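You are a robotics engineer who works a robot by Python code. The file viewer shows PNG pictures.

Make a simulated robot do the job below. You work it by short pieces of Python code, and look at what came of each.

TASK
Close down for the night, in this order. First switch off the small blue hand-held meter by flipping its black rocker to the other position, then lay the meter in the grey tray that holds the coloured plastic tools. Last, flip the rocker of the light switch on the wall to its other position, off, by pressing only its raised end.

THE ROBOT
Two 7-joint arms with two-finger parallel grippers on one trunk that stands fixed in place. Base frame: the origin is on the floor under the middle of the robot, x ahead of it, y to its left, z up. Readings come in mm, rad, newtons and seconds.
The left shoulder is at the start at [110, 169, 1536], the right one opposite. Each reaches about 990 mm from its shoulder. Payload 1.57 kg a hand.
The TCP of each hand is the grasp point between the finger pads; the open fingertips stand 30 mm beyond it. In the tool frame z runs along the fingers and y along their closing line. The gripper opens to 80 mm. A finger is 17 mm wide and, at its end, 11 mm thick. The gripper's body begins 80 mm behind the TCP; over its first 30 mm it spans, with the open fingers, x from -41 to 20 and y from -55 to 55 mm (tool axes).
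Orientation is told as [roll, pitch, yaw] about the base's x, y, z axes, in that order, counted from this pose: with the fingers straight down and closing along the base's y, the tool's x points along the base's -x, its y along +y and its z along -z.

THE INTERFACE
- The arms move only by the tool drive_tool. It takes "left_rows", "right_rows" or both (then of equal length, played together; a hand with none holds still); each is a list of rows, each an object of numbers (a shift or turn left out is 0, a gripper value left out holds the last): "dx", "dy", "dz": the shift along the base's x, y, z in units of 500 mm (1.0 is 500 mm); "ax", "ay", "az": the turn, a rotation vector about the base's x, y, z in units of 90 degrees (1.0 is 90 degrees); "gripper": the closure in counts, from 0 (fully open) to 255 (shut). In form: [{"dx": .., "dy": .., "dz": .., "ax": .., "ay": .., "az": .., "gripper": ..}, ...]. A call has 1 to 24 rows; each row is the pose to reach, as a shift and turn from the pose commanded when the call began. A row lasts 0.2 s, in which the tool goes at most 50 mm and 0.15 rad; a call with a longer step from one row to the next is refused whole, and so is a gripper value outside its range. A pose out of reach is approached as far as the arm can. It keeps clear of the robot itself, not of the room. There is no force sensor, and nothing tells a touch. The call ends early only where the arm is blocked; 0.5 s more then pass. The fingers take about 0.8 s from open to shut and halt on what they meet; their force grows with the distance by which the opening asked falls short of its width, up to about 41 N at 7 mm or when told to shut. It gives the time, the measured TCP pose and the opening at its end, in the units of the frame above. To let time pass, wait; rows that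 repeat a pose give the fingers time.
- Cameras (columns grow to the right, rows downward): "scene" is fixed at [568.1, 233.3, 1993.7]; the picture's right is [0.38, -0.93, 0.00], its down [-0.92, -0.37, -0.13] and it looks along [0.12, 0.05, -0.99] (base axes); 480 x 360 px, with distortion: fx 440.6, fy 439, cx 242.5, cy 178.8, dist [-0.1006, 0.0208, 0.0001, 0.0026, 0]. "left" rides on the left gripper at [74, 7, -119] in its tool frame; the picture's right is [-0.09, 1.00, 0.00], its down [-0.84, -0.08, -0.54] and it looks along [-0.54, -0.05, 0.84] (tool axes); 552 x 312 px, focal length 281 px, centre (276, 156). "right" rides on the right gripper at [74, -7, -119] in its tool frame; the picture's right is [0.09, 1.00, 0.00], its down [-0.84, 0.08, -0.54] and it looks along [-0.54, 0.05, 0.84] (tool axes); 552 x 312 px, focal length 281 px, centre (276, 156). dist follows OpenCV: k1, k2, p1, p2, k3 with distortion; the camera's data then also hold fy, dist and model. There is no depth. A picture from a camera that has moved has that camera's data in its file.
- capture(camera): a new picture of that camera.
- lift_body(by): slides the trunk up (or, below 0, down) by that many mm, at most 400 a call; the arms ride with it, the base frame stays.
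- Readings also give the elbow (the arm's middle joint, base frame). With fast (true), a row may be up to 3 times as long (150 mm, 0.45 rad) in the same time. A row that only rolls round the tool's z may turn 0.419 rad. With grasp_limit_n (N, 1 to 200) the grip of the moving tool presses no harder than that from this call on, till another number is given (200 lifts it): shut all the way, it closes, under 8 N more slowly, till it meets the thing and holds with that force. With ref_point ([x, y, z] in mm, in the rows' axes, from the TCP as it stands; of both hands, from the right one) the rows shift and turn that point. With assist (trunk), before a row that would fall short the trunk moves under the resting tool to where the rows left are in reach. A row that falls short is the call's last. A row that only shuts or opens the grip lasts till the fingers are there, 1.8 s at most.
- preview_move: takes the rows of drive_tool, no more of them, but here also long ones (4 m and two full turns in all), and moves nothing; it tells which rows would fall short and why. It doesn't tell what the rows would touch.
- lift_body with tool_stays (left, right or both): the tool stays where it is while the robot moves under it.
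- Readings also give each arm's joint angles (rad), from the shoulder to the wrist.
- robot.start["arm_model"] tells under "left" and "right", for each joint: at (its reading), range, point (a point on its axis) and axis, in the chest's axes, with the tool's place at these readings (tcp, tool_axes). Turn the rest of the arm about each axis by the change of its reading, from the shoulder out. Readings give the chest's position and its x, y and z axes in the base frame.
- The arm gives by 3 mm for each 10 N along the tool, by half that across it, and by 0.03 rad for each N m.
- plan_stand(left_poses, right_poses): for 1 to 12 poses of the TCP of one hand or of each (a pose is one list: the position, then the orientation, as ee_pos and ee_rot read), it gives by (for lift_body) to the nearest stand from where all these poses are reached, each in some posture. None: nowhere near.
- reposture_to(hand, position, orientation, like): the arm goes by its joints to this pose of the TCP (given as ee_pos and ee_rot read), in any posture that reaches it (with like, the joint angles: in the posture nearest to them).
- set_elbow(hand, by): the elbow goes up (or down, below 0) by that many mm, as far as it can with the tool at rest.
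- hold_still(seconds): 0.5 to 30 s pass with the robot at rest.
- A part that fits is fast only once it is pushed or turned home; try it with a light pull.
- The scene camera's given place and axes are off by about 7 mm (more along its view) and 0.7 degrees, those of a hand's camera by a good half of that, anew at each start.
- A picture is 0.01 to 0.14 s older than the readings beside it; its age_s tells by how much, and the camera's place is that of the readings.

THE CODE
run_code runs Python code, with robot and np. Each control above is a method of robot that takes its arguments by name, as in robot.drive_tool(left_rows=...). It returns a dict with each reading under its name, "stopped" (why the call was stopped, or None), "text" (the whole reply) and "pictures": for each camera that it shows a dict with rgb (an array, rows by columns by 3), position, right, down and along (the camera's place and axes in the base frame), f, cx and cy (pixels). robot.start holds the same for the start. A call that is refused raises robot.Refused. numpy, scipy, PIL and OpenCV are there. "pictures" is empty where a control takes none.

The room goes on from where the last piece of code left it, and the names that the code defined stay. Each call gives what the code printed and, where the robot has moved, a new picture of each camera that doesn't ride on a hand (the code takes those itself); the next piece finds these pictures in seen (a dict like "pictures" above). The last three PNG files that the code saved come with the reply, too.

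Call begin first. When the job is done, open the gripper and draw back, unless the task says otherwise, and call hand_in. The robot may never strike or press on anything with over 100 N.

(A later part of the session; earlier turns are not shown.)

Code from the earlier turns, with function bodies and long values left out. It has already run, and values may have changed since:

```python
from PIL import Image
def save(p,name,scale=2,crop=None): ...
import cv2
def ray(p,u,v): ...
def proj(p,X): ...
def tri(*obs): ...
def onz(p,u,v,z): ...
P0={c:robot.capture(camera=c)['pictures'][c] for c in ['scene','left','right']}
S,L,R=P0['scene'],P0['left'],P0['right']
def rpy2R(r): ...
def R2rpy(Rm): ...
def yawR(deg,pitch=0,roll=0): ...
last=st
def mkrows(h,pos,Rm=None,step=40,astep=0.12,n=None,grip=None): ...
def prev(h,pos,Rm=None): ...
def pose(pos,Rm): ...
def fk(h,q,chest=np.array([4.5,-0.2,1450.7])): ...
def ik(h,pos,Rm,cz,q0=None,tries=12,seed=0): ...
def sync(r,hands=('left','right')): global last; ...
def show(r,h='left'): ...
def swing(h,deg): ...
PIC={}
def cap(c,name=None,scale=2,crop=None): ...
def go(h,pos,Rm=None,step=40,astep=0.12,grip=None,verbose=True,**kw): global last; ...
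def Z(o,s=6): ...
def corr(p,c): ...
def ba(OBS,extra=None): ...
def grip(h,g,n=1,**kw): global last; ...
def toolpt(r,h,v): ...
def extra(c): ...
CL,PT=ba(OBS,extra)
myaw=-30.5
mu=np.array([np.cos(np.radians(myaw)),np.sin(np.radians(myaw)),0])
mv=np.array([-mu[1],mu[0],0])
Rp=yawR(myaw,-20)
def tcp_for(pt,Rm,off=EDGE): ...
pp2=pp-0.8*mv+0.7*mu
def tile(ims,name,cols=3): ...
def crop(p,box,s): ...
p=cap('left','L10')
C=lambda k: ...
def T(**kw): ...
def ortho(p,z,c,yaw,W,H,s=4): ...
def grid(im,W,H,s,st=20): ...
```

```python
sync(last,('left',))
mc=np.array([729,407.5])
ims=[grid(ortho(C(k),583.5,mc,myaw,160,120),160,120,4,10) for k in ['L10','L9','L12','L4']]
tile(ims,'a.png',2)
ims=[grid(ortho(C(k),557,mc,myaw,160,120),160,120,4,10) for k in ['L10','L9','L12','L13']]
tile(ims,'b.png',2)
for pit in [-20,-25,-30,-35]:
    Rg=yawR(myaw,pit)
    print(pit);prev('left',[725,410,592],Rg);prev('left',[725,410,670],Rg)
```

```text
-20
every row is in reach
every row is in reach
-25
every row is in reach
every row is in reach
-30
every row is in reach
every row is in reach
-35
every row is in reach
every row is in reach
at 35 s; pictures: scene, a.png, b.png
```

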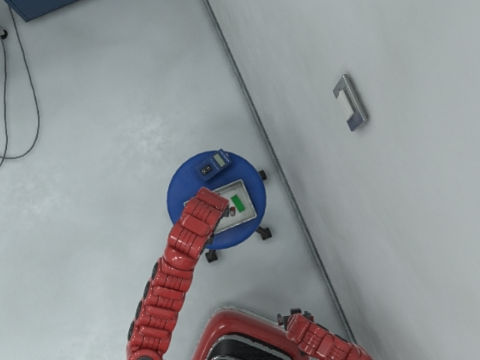

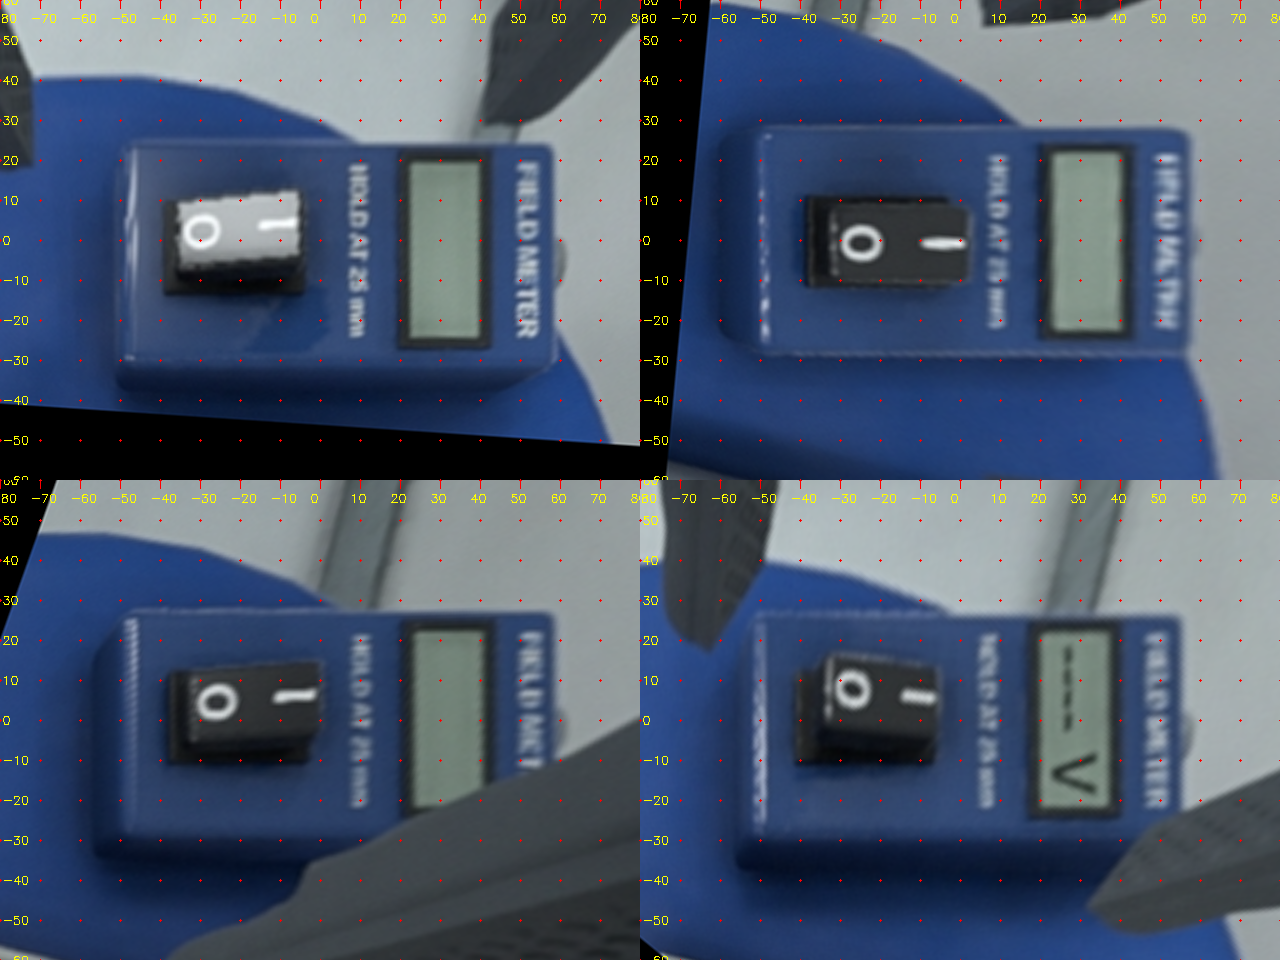

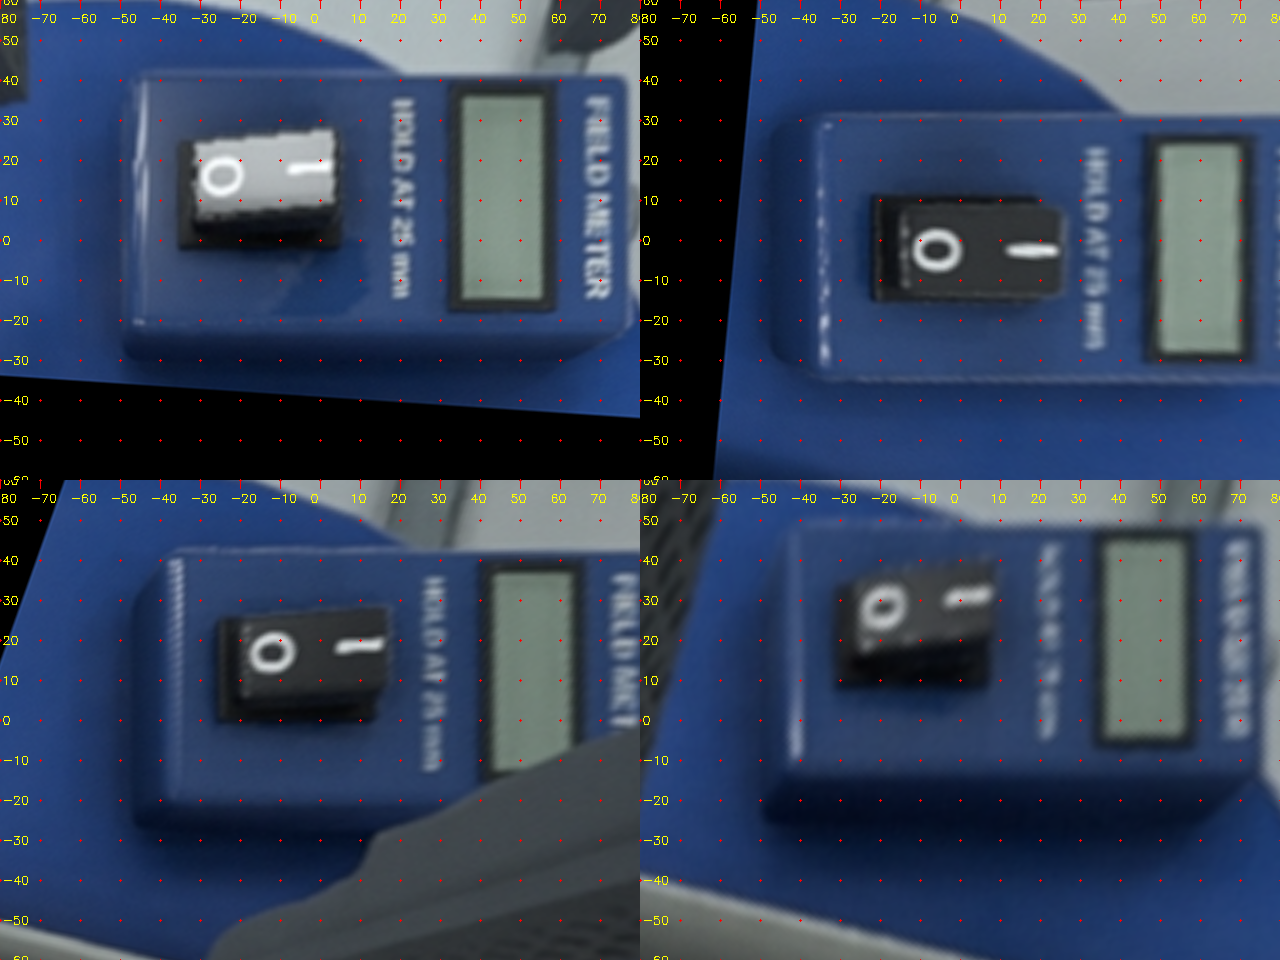

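```python
Rg=yawR(myaw,-20)
mcen=np.array([729,407.5,0])+3.5*mu-0.7*mv
gp=mcen-7.3*mu+[0,0,594.6]
print(gp)
r=go('left',gp+[0,0,70],Rg)
r=go('left',gp+[0,0,35],Rg,step=15)
p=cap('left','L14')
grid(ortho(C('L14'),583.5,mc,myaw,160,120),160,120,4,10).save('a.png')
```

```text
[725.371 408.826 594.6  ]
left stopped None t 37.7 pos [724.5, 408.8, 664.5] rot [ -0.1 -20.1 -30.8] open 80.1 q [0.773, 0.59, -0.18, 0.024, 0.354, -0.546, -0.888] elbow [464.4 391.1 893.1] chest [2.1, 1.4, 886.9]
   err [-0.871 -0.026 -0.1  ] 0.007
left stopped None t 38.8 pos [724.1, 409.7, 628.9] rot [  0.  -20.  -30.6] open 80.1 q [0.777, 0.539, -0.183, 0.07, 0.3, -0.559, -0.88] elbow [463.3 388.1 849.5] chest [2.2, 1.4, 886.5]
   err [-1.271  0.874 -0.7  ] 0.002
at 39 s; pictures: scene, L14.png, a.png
```

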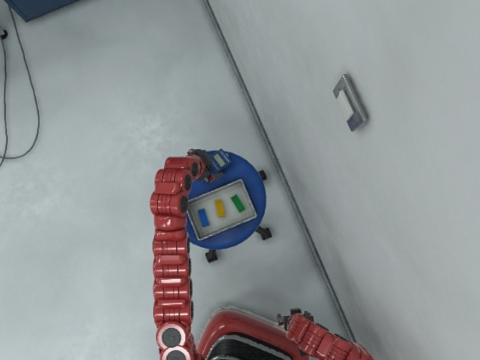

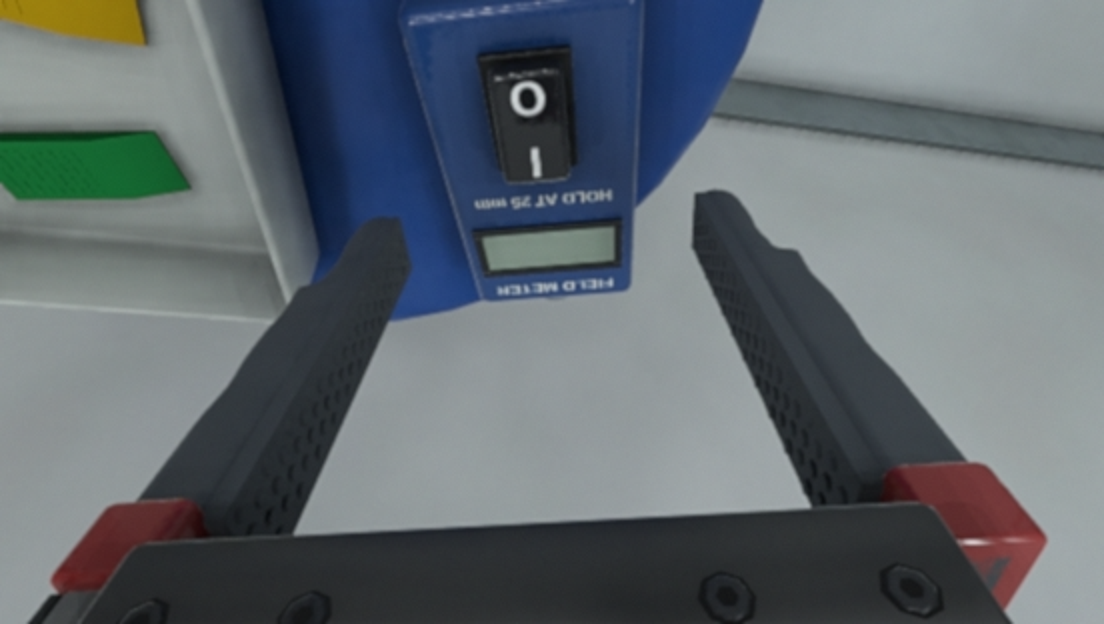

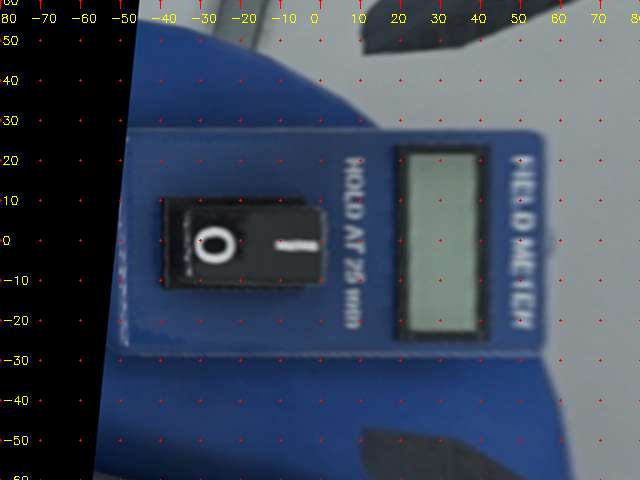

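```python
r=go('left',gp+[0,0,0.5],Rg,step=8)
cap('left','L15')
r=grip('left',255,grasp_limit_n=25)
r=robot.hold_still(seconds=0.6);last=r;show(r)
rgrasp=r
cap('left','L16')
```

```text
left stopped None t 40.1 pos [725.0, 409.2, 594.7] rot [ -0.1 -20.  -30.6] open 80.1 q [0.777, 0.517, -0.185, 0.072, 0.274, -0.539, -0.899] elbow [467.3 388.2 824.8] chest [2.2, 1.4, 886.5]
   err [-0.371  0.374 -0.4  ] 0.003
left stopped None t 41.9 pos [725.5, 409.3, 594.6] rot [ -0.2 -19.8 -30.6] open 57.4 q [0.768, 0.522, -0.18, 0.063, 0.279, -0.536, -0.904] elbow [464.3 387.8 828.6] chest [2.2, 1.4, 886.5]
left stopped None t 42.5 pos [725.5, 409.3, 594.6] rot [ -0.2 -19.8 -30.6] open 57.4 q [0.768, 0.522, -0.18, 0.063, 0.279, -0.536, -0.904] elbow [464.3 387.8 828.6] chest [2.2, 1.4, 886.5]
at 43 s; pictures: scene, L15.png, L16.png
```

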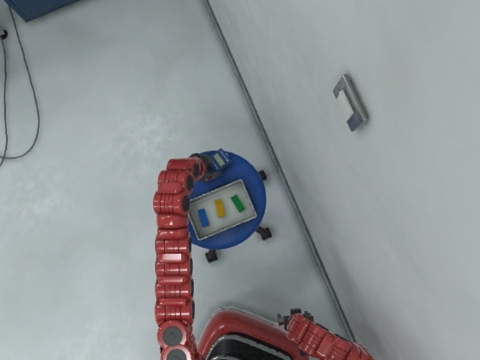

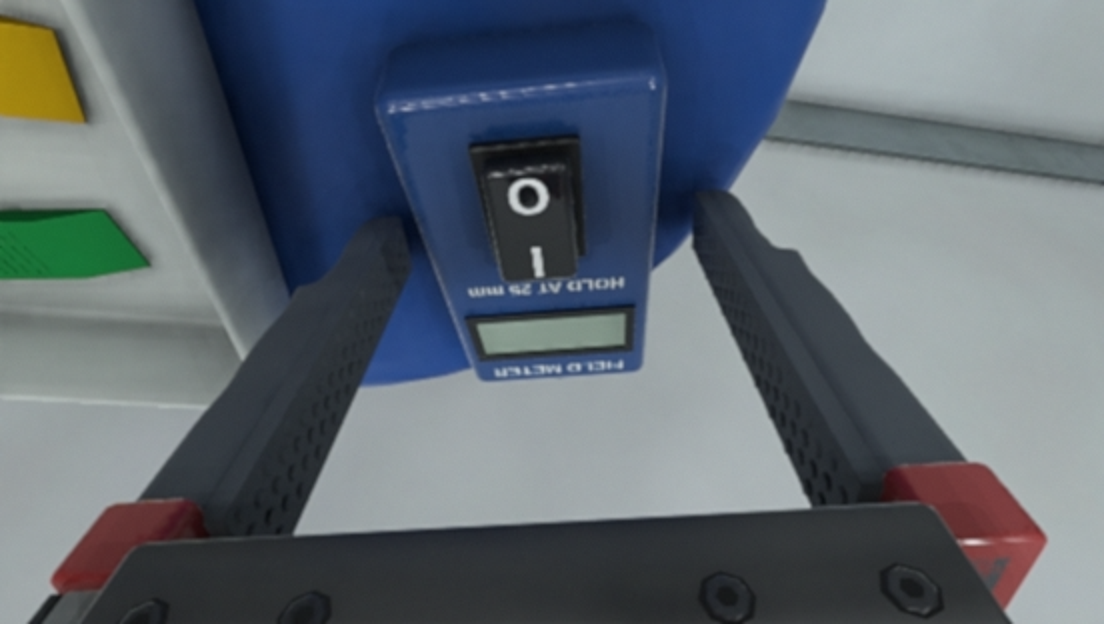

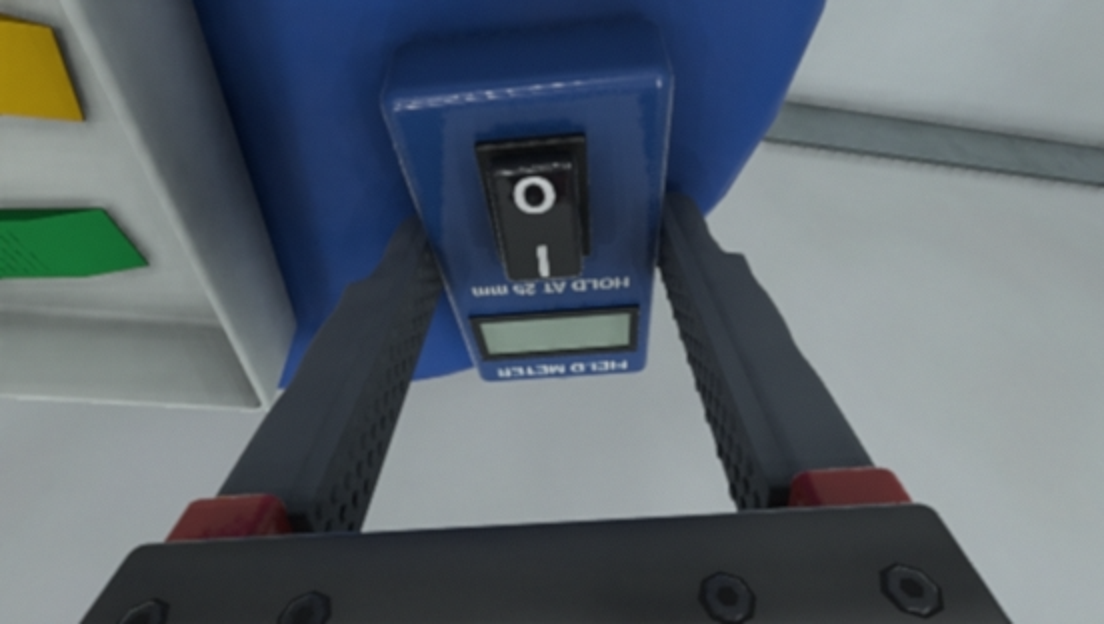

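```python
r=go('left',gp+[0,0,15],Rg,step=5)
p=cap('left');ims=[crop(PIC['L16'],(180,0,350,200),3),crop(p,(180,0,350,200),3)]
r=go('left',gp+[0,0,65],Rg,step=15)
tu=np.array([1,-1,0])/np.sqrt(2);tv=np.array([1,1,0])/np.sqrt(2);to=np.array([612,330,0.])
Rt=yawR(-45,-20)
tp=to+(-30-7.3)*tu+(-7)*tv
prev('left',tp+[0,0,660],Rt);prev('left',tp+[0,0,600],Rt)
p=cap('left');ims.append(crop(p,(180,0,350,200),3));tile(ims,'a.png')
```

```text
left stopped None t 43.5 pos [723.4, 409.6, 610.0] rot [ -0.2 -19.8 -30.6] open 57.4 q [0.771, 0.527, -0.182, 0.07, 0.284, -0.55, -0.892] elbow [465.5 385.6 836.2] chest [2.2, 1.5, 886.5]
   err [-1.971  0.774  0.4  ] 0.006
left stopped None t 44.9 pos [724.4, 410.4, 661.2] rot [ -0.2 -19.8 -30.6] open 57.4 q [0.744, 0.567, -0.161, 0.058, 0.326, -0.571, -0.876] elbow [467.4 388.2 877.6] chest [2.3, 1.5, 886.5]
   err [-0.971  1.574  1.6  ] 0.006
left hand would fall short: row 9, 10, 11, 12 (row 9: joint 3, 6 at its end (1 is at the shoulder); short by 8.0 mm and 0.017 rad; the last pose is in reach with the trunk moved by 100.0 mm; with assist the robot looks for a place from which the rows are in reach)
left hand would fall short: row 9, 10, 11, 12 (row 9: joint 3, 6 at its end (1 is at the shoulder); short by 13.0 mm and 0.017 rad; the last pose is in reach with the trunk moved by 50.0 mm; with assist the robot looks for a place from which the rows are in reach)
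at 45 s; pictures: scene, a.png
```

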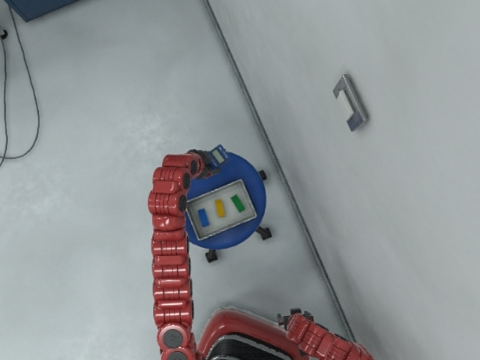

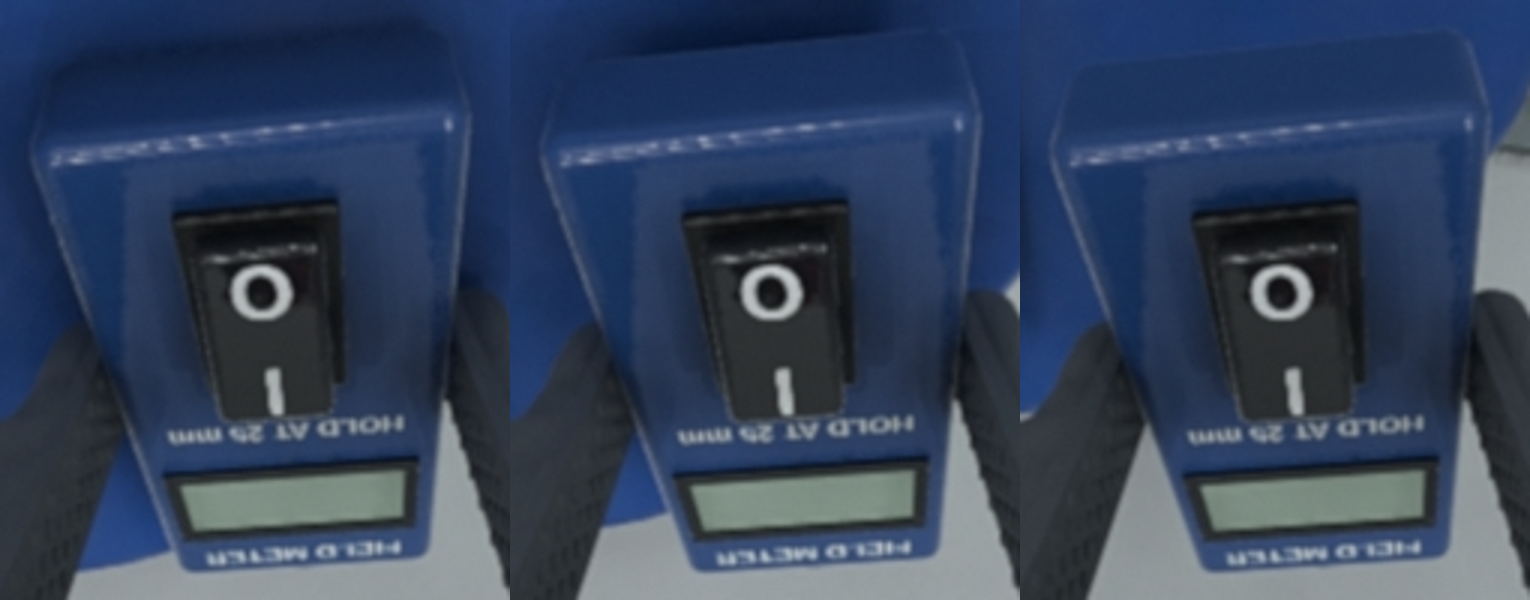

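```python
r=robot.lift_body(by=110);sync(r);show(r)
a=robot.preview_move(left_rows=mkrows('left',tp+[0,0,665],Rt,n=12))
print(a['text']);prev('left',tp+[0,0,598],Rt)
if 'every row' in a['text']:
    r=go('left',tp+[0,0,665],Rt,step=20)
    p=cap('left','L17')
    grid(ortho(C('L17'),563,(612,330),-45,280,200),280,200,4).save('a.png')
```

```text
left stopped None t 47.0 pos [723.7, 408.9, 769.0] rot [ -0.2 -19.8 -30.6] open 57.4 q [0.757, 0.565, -0.168, 0.058, 0.326, -0.569, -0.874] elbow [464.9 389.2 986.4] chest [3.3, 0.3, 998.2]
every row is in reach
every row is in reach
left stopped None t 50.9 pos [580.5, 351.9, 665.9] rot [  0.1 -19.9 -45. ] open 57.4 q [0.077, 0.253, 0.576, 0.356, 1.374, -0.684, -0.848] elbow [339.8 386.  829. ] chest [3.0, 1.7, 991.6]
   err [-0.175  0.475  0.9  ] 0.002
at 51 s; pictures: scene, L17.png, a.png
```

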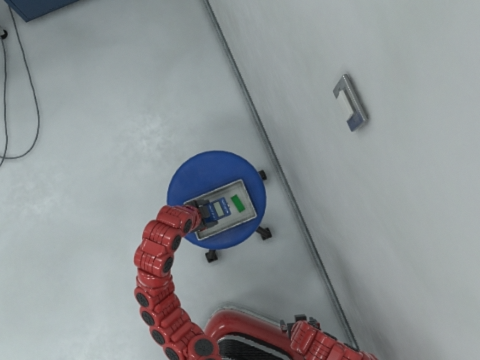

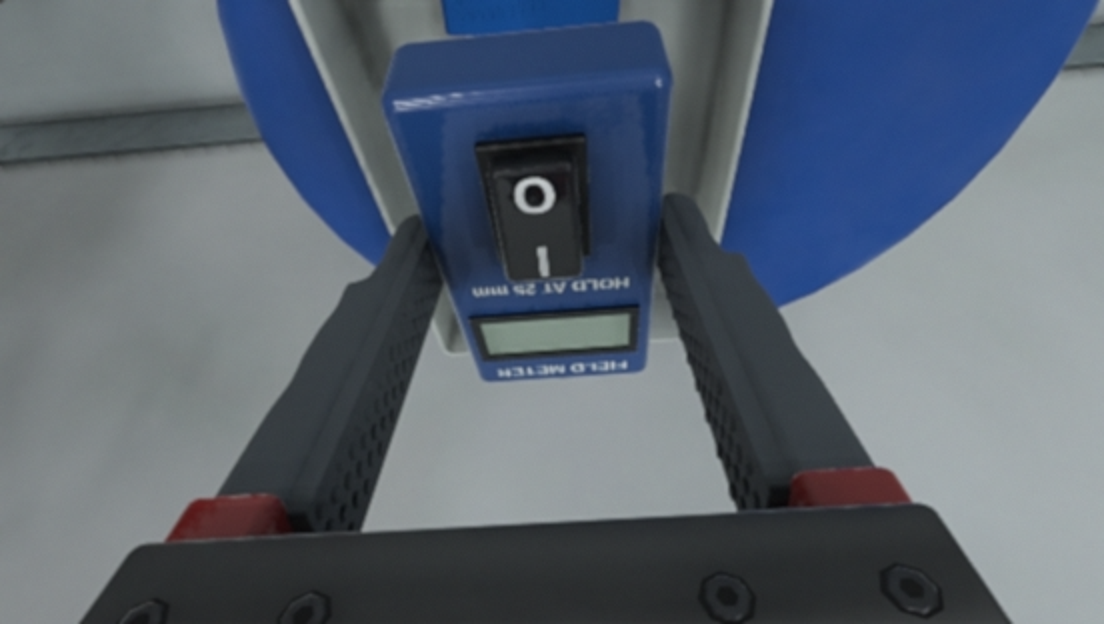

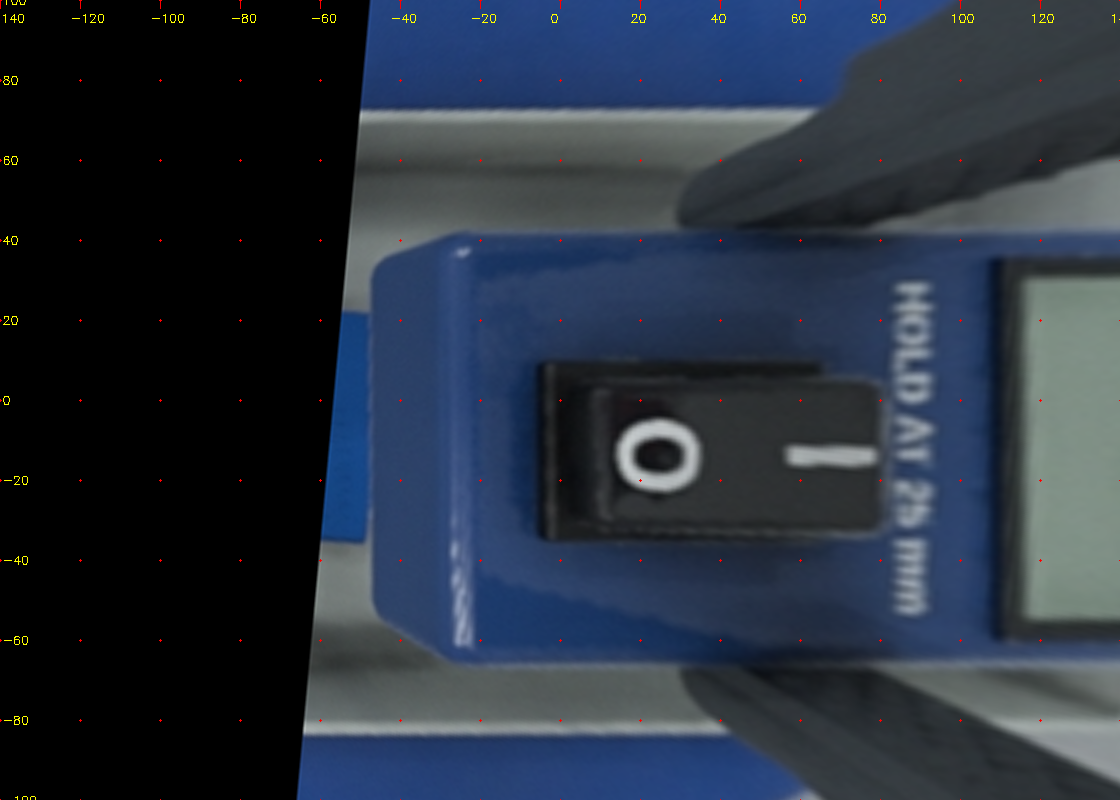

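```python
r=go('left',tp+[0,0,625],Rt,step=10)
r=go('left',tp+[0,0,610],Rt,step=5)
ims=[crop(cap('left'),(150,0,400,200),2)]
for z in [606,604,602.5,601]:
    r=go('left',tp+[0,0,z],Rt,step=1.5,verbose=False)
    print(z,r['left_ee_pos'],np.degrees(r['left_ee_rot']).round(2),r['left_opening'])
    ims.append(crop(cap('left'),(150,0,400,200),2))
tile(ims,'a.png')
```

```text
left stopped None t 52.2 pos [580.7, 352.3, 624.0] rot [  0.1 -19.9 -45. ] open 57.4 q [0.101, 0.23, 0.539, 0.356, 1.311, -0.661, -0.878] elbow [338.8 384.3 799. ] chest [3.0, 1.4, 986.5]
   err [ 0.025  0.875 -1.   ] 0.002
left stopped None t 53.2 pos [580.5, 351.8, 610.8] rot [  0.2 -19.9 -45. ] open 57.4 q [0.094, 0.222, 0.532, 0.353, 1.292, -0.649, -0.894] elbow [334.7 381.2 790.5] chest [3.0, 1.3, 986.5]
   err [-0.175  0.375  0.8  ] 0.003
606 [581.7, 352.2, 607.1] [  0.17 -19.94 -44.98] 57.4
604 [581.5, 352.6, 605.4] [  0.17 -19.94 -44.98] 57.4
602.5 [580.4, 351.0, 604.1] [  0.   -19.88 -44.86] 57.4
601 [580.4, 351.0, 604.0] [  0.11 -19.94 -44.98] 57.4
at 56 s; pictures: scene, a.png
```

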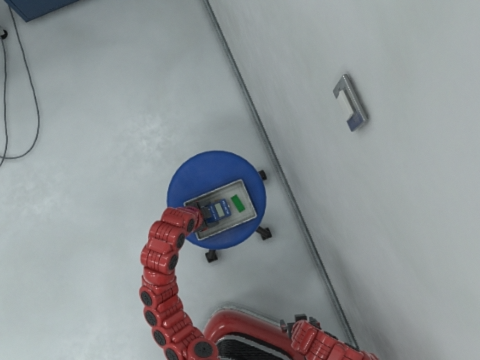

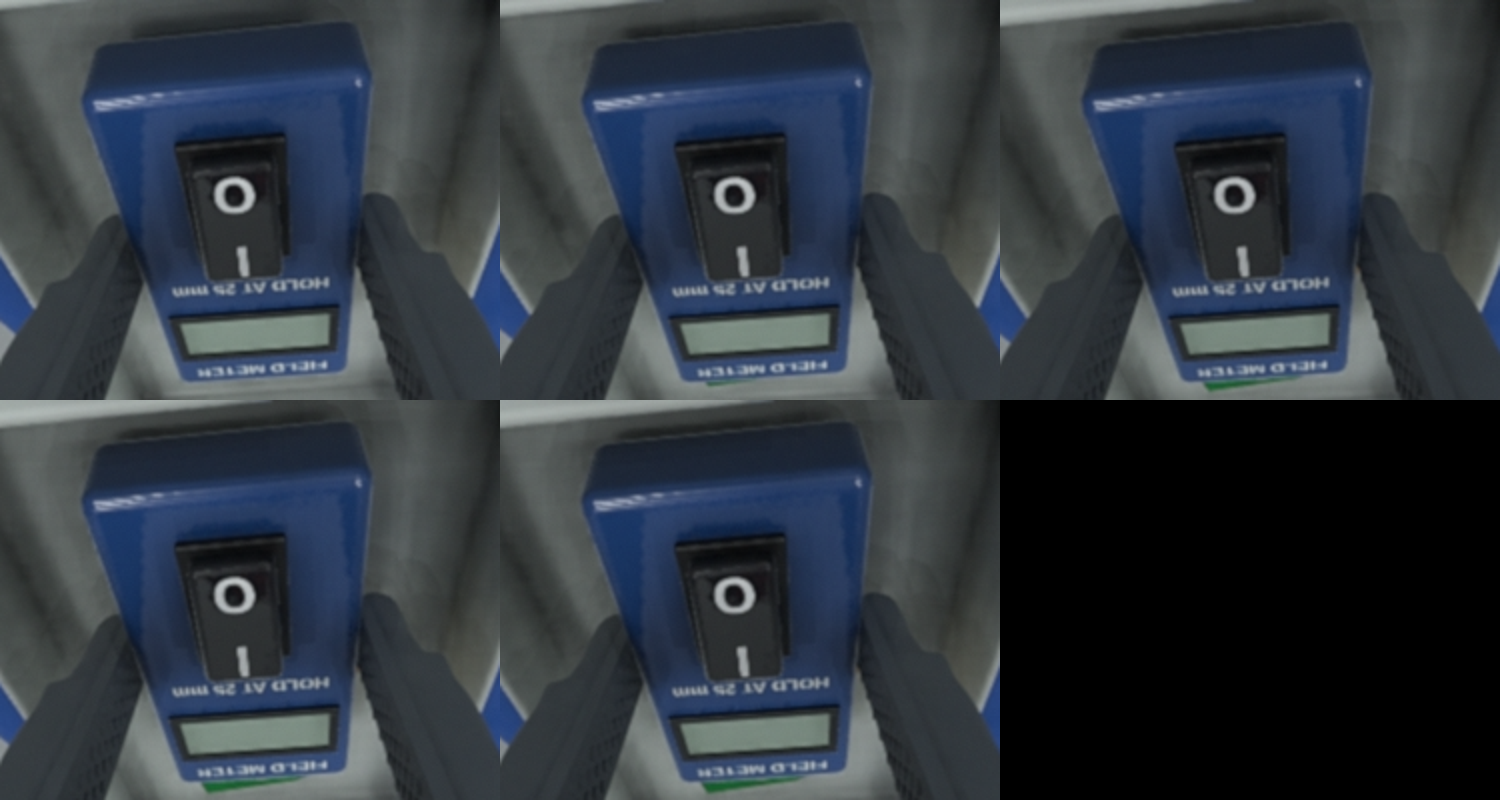

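```python
r=go('left',tp+[0,0,602.7],Rt,step=1.5)
r=robot.drive_tool(left_rows=[{'gripper':g} for g in [62,52,40,26,26]]);last=r;show(r)
ims=[crop(cap('left'),(150,0,400,200),2)]
r=go('left',tp+[0,0,630],Rt,step=6)
ims.append(crop(cap('left'),(150,0,400,200),2))
r=go('left',tp+[0,0,690],Rt,step=20)
tile(ims,'a.png',2)
cap('left','L18')
```

```text
left stopped None t 57.0 pos [580.3, 351.0, 604.1] rot [ -0.1 -20.  -44.9] open 57.4 q [0.091, 0.218, 0.529, 0.351, 1.281, -0.644, -0.904] elbow [330.8 382.4 785.1] chest [2.7, 1.1, 986.5]
   err [-0.375 -0.425  1.4  ] 0.001
left stopped None t 58.6 pos [580.6, 352.2, 603.0] rot [  0.1 -20.  -44.9] open 71.5 q [0.093, 0.216, 0.529, 0.351, 1.281, -0.642, -0.904] elbow [330.4 377.6 786.5] chest [2.8, 1.3, 986.5]
left stopped None t 60.1 pos [581.2, 351.7, 630.6] rot [  0.1 -20.  -44.9] open 71.5 q [0.113, 0.236, 0.532, 0.361, 1.307, -0.667, -0.867] elbow [336.  385.4 803.1] chest [2.8, 1.3, 986.5]
   err [0.525 0.275 0.6  ] 0.002
left stopped None t 61.1 pos [581.7, 351.9, 679.4] rot [  0.7 -20.3 -45.1] open 71.5 q [0.035, 0.26, 0.616, 0.349, 1.421, -0.686, -0.848] elbow [339.  386.2 838.6] chest [3.4, 0.5, 988.0]
   err [  1.025   0.475 -10.6  ] 0.013
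at 61 s; pictures: scene, a.png, L18.png
```

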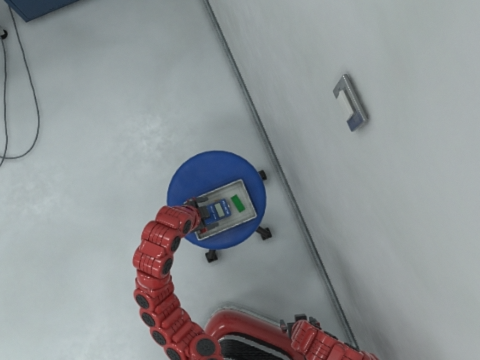

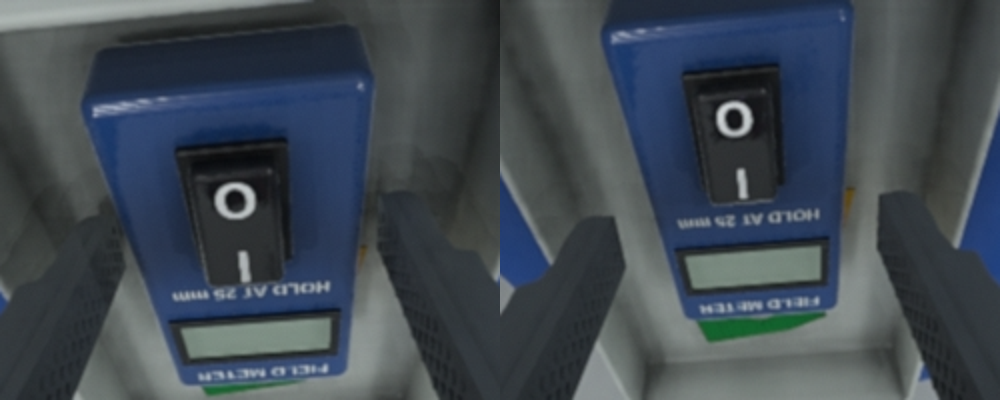

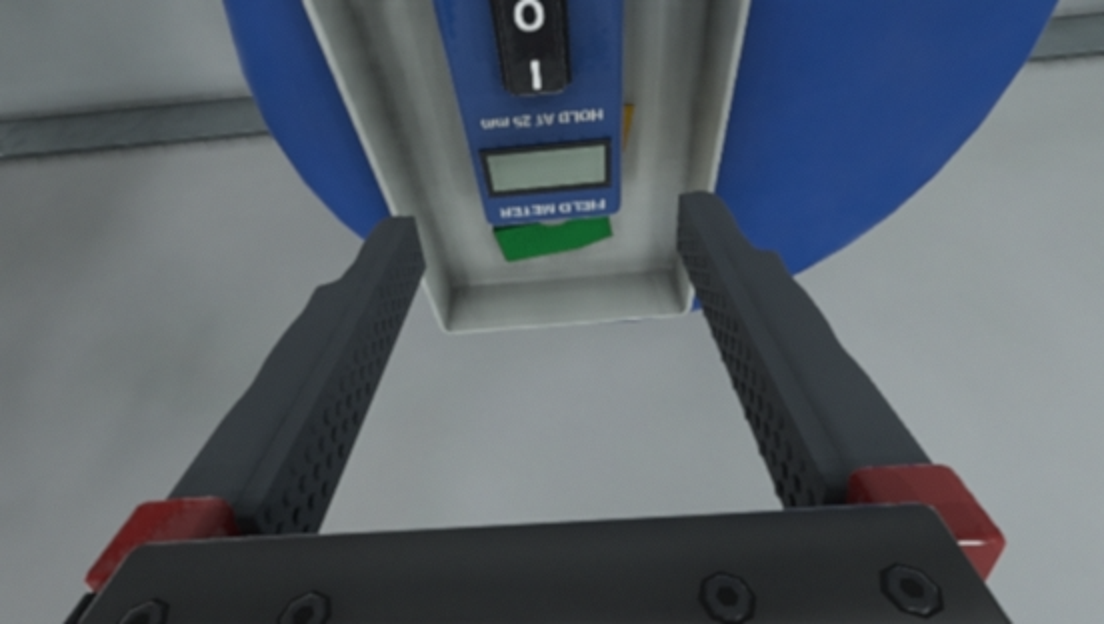

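```python
r=robot.lift_body(by=60);sync(r);show(r)
prev('left',[590,340,715],yawR(30,-5))
r=go('left',[590,340,715],yawR(30,-5));sync(r,('left',))
cap('left','L19')
grid(ortho(C('L19'),592,(612,330),-45,280,200),280,200,4).save('a.png')
```

```text
left stopped None t 62.5 pos [582.5, 350.9, 739.0] rot [  0.6 -20.2 -45.2] open 71.5 q [0.003, 0.26, 0.635, 0.34, 1.435, -0.686, -0.864] elbow [339.4 382.5 901.3] chest [2.7, 1.1, 1044.3]
left hand would fall short: row 7, 8, 9, 10, 11, 12 (row 7: joint 3, 6 at its end (1 is at the shoulder); short by 1.0 mm and 0.052 rad; the last pose is in reach with the trunk moved by 50.0 mm; with assist the robot looks for a place from which the rows are in reach)
left stopped None t 64.4 pos [586.2, 345.4, 723.8] rot [ -2.5 -12.8  -3.6] open 71.5 q [-0.061, 0.237, 0.642, 0.377, 1.3, -0.681, -0.047] elbow [349.6 357.2 899.7] chest [1.7, 0.8, 1049.8]
   err [-3.8  5.4  8.8] 0.609
at 64 s; pictures: scene, L19.png, a.png
```

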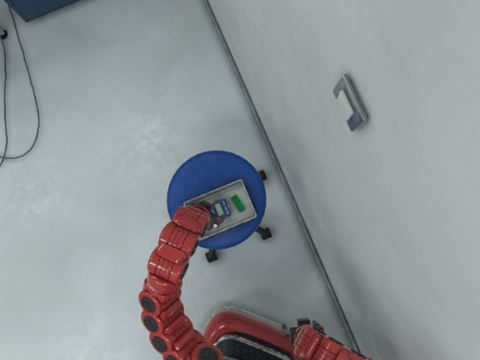

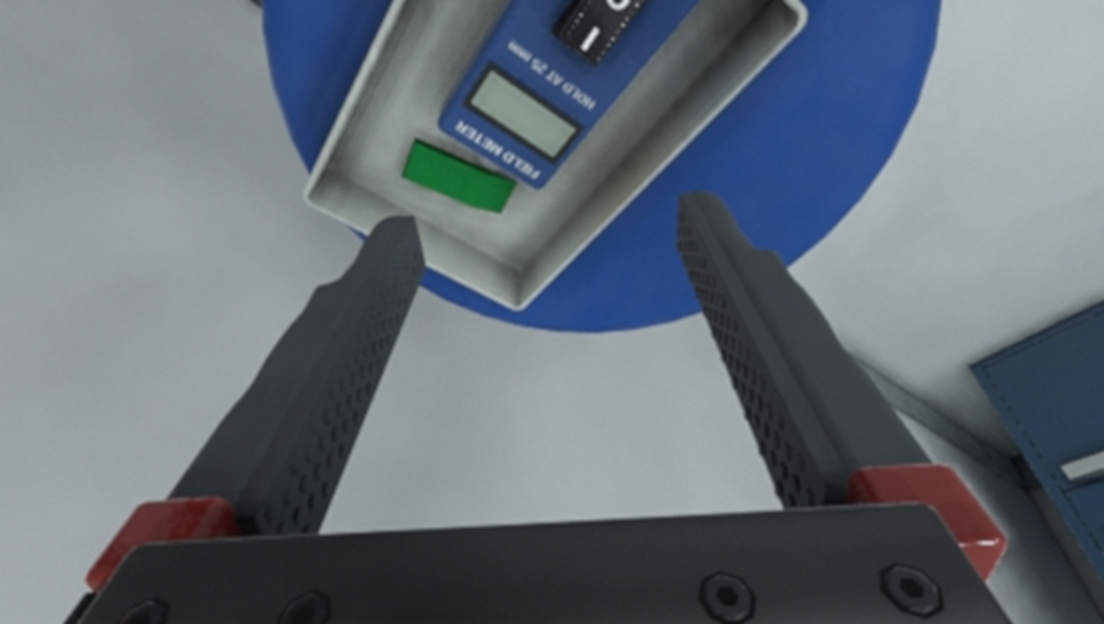

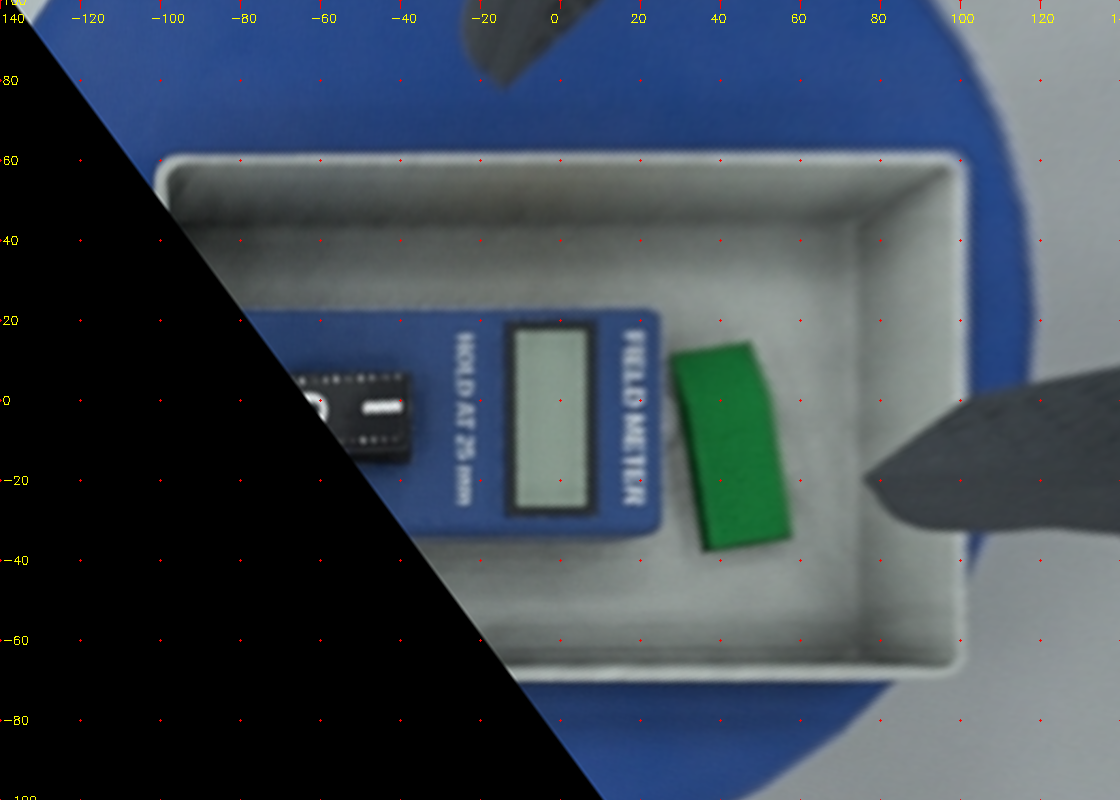

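```python
wn=np.array([1,-1,0])/np.sqrt(2) # into wall
wt=np.array([1,1,0])/np.sqrt(2)
def onplane(p,u,v,n,d):
    o,dd=ray(p,u,v);return o+dd*(d-o@n)/(dd@n)
for d in [490,500,510]:
    print(d,[onplane(S,310+u/10,60+v/10,wn,d).round(0) for u,v in [(335,150),(545,600),(420,715),(230,315)]])
print(tri((S,310+54.5,60+60),(P0['left1'],108/2,465/2)),tri((S,310+33.5,60+15),(P0['left1'],108/2,465/2)),tri((S,310+23,60+31.5),(P0['left1'],108/2,465/2)))
sw=np.array([850,140,1150.])
for pit in [-90,-75,-60]:
    Rw=yawR(-45,pit)
    print(pit,robot.plan_stand(left_poses=[pose(sw-30*wn,Rw),pose(sw-200*wn,Rw)])['text'])
    for cz in [1150,1300,1450]:
        print('  ',cz,[(round(float(e),1),q.round(2)) for X in [sw-30*wn,sw-180*wn] for e,q in ik('left',X,Rw,cz,q0=np.array(last['left_joint angles']),tries=1)])
```

```text
490 [array([ 871.,  178., 1305.]), array([ 813.,  120., 1303.]), array([ 813.,  120., 1221.]), array([ 871.,  178., 1219.])]
500 [array([ 883.,  176., 1278.]), array([ 822.,  115., 1276.]), array([ 823.,  116., 1191.]), array([ 883.,  176., 1189.])]
510 [array([ 895.,  173., 1250.]), array([ 832.,  111., 1249.]), array([ 832.,  111., 1160.]), array([ 895.,  174., 1158.])]
(array([ 862.211,  135.954, 1196.535]), [35.7, 35.7]) (array([ 929.352,  158.14 , 1161.718]), [9.2, 9.2]) (array([ 879.071,  172.278, 1193.702]), [4.3, 4.3])
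code27:11: UserWarning: Gimbal lock detected. Setting third angle to zero since it is not possible to uniquely determine all angles.
  print(pit,robot.plan_stand(left_poses=[pose(sw-30*wn,Rw),pose(sw-200*wn,Rw)])['text'])
-90 by: 0.0
   1150 [(0.0, array([ 0.55,  0.47, -0.08,  0.19,  1.31, -0.42, -0.91])), (0.0, array([ 0.47,  0.42,  0.23,  0.3 ,  1.76, -0.52, -0.67]))]
   1300 [(0.0, array([ 0.11,  0.4 ,  0.25,  0.07,  1.75, -0.46, -1.62])), (0.0, array([ 0.08,  0.31,  0.49,  0.14,  2.11, -0.55, -1.42]))]
   1450 [(26.4, array([ 0.38,  0.34,  0.05, -0.01,  1.8 , -0.43, -2.17])), (0.0, array([ 0.53,  0.26,  0.14,  0.15,  1.77, -0.52, -1.74]))]
-75 by: 0.0
   1150 [(0.0, array([ 0.15,  0.56,  0.21,  0.1 ,  1.19, -0.51, -1.05])), (5.3, array([ 0.33,  0.47,  0.33,  0.28,  1.63, -0.6 , -0.62]))]
   1300 [(0.0, array([ 0.05,  0.45,  0.3 ,  0.1 ,  1.41, -0.48, -1.33])), (0.0, array([ 0.38,  0.35,  0.3 ,  0.3 ,  1.68, -0.55, -0.85]))]
   1450 [(11.3, array([ 0.39,  0.37,  0.04,  0.04,  1.42, -0.4 , -1.76])), (0.0, array([ 0.36,  0.27,  0.27,  0.21,  1.67, -0.52, -1.41]))]
-60 by: 100.0
   1150 [(11.1, array([ 0.35,  0.6 ,  0.02,  0.1 ,  0.91, -0.53, -0.83])), (0.0, array([-0.03,  0.62,  0.45,  0.11,  0.96, -0.68, -1.11]))]
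   1300 [(0.0, array([ 0.07,  0.5 ,  0.24,  0.1 ,  1.02, -0.51, -1.15])), (0.0, array([ 0.21,  0.4 ,  0.39,  0.28,  1.51, -0.62, -0.81]))]
   1450 [(4.1, array([ 0.38,  0.41,  0.  ,  0.1 ,  1.  , -0.42, -1.32])), (0.0, array([ 0.33,  0.3 ,  0.28,  0.28,  1.41, -0.55, -1.07]))]
at 64 s; pictures: scene
```

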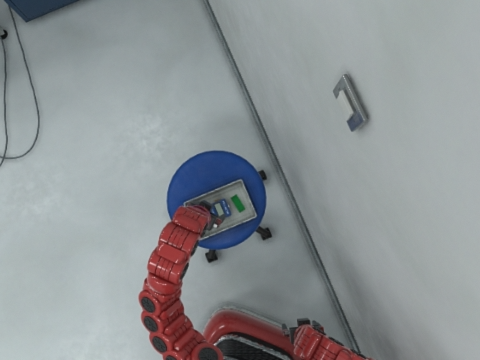

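```python
r=robot.lift_body(by=260);sync(r);show(r)
sw=np.array([852,146,1235.])
Rv=yawR(-45,-62)
tgt=sw-150*wn+[0,0,10]
a=robot.preview_move(left_rows=mkrows('left',tgt,Rv,n=16));print(a['text'])
if 'every row' in a['text']:
    r=go('left',tgt,Rv,step=25,astep=0.1)
    cap('left','W1')
```

```text
left stopped None t 68.2 pos [586.1, 344.4, 984.1] rot [ -2.5 -12.7  -3.7] open 71.5 q [-0.047, 0.241, 0.632, 0.38, 1.292, -0.686, -0.044] elbow [ 349.6  362.7 1155.1] chest [2.3, 1.0, 1305.8]
every row is in reach
left stopped None t 71.5 pos [745.8, 252.6, 1244.1] rot [  0.1 -61.6 -45.4] open 71.5 q [0.148, 0.454, 0.321, 0.253, 1.316, -0.614, -0.763] elbow [ 443.7  360.5 1243.5] chest [3.5, 0.5, 1304.9]
   err [-0.134  0.534 -0.9  ] 0.009
at 71 s; pictures: scene, W1.png
```

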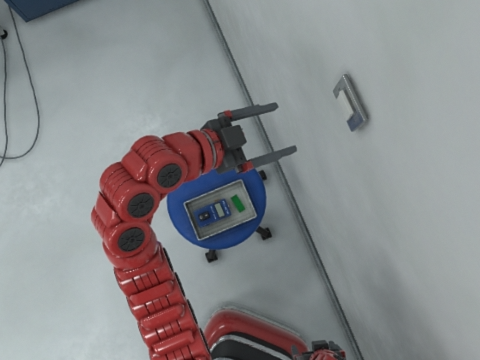

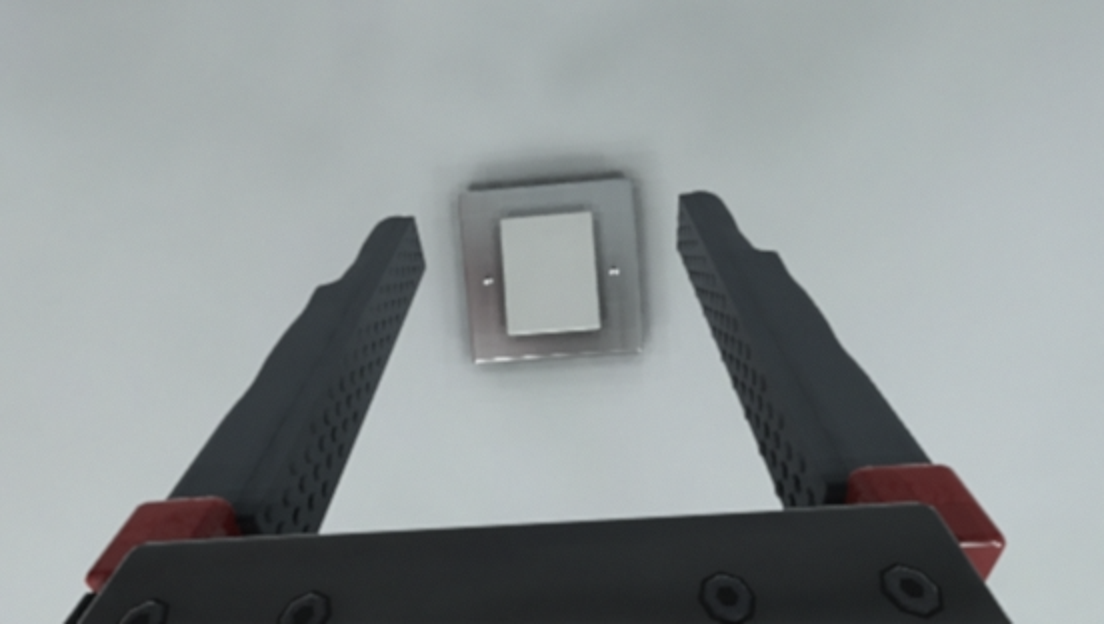

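```python
grip('left',0)
def hd(y): return np.array([np.cos(np.radians(y)),np.sin(np.radians(y)),0])
def wallclear(pos,Rm,half=55):
    pts=[(x,y,z) for x in (-9,9) for y in (-half,half) for z in (30,0)]+[(x,y,-80) for x in (-41,20) for y in (-60,60)]
    return 499-max((pos+Rm@np.array(p))@wn for p in pts)
for nm,y,dist in [('W2',-5,125),('W3',-78,115),('W4',-45,80)]:
    Rm=yawR(y,-62);tgt=sw-dist*hd(y)+[0,0,10]
    a=robot.preview_move(left_rows=mkrows('left',tgt,Rm,n=12));print(nm,wallclear(tgt,Rm),a['text'])
    if 'every row' in a['text'] and wallclear(tgt,Rm)>28:
        r=go('left',tgt,Rm,step=20,astep=0.1)
        cap('left',nm)
```

```text
left stopped None t 72.0 pos [744.8, 252.4, 1244.5] rot [ -0.1 -61.9 -44.9] open 80.2 q [0.15, 0.452, 0.323, 0.255, 1.328, -0.613, -0.759] elbow [ 444.5  362.5 1239.7] chest [3.5, 0.6, 1304.9]
W2 36.656811690293694 every row is in reach
left stopped None t 74.0 pos [728.5, 158.4, 1245.4] rot [  0.4 -62.   -5.3] open 80.2 q [-0.209, 0.326, 0.536, 0.501, 0.969, -0.572, 0.421] elbow [ 410.2  263.  1218. ] chest [3.0, 0.0, 1304.3]
   err [1.024 1.506 0.4  ] 0.004
W3 40.515928255360734 left hand would fall short: row 9, 10, 11, 12 (row 9: the arm can't take that pose from this posture; short by 8.0 mm and 0.07 rad; no clear posture reaches the last pose from here; it does with the tool turned by [0.052, -0.244, 0.454] rad about the base axes; with assist the robot looks for a place from which the rows are in reach)
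W4 49.0689406314566 every row is in reach
left stopped None t 75.9 pos [795.0, 202.3, 1245.5] rot [  0.6 -61.9 -45.6] open 80.2 q [0.066, 0.482, 0.262, 0.213, 1.129, -0.574, -0.812] elbow [ 479.1  315.7 1252.3] chest [3.5, 0.5, 1304.3]
   err [-0.431 -0.269  0.5  ] 0.005
at 76 s; pictures: scene, W2.png, W4.png
```

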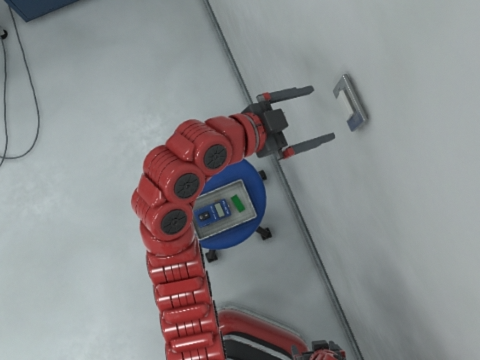

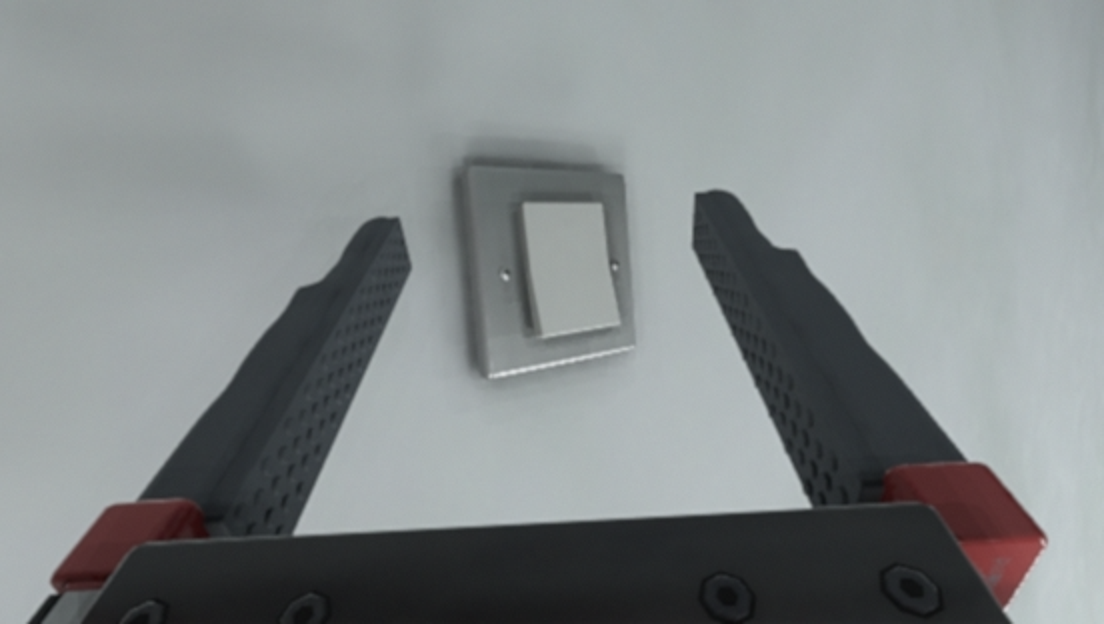

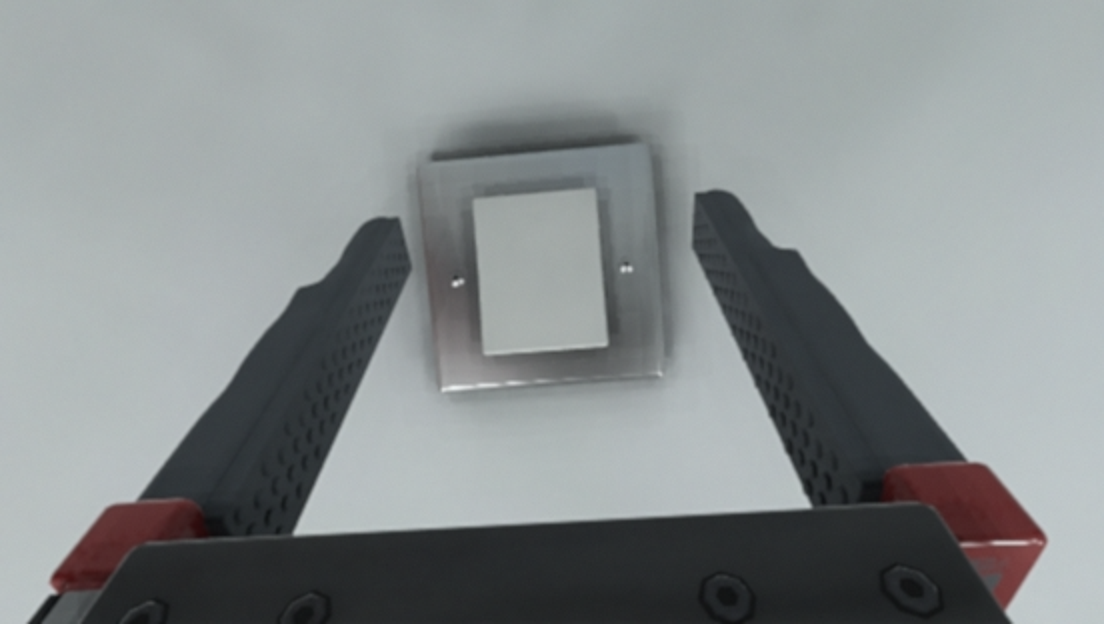

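```python
save(PIC['W2'],'a.png',8,(220,70,330,195))
save(PIC['W4'],'b.png',7,(200,60,345,205))
save(PIC['W1'],'c.png',8,(220,75,335,190))
```

```text
at 76 s; pictures: a.png, b.png, c.png
```

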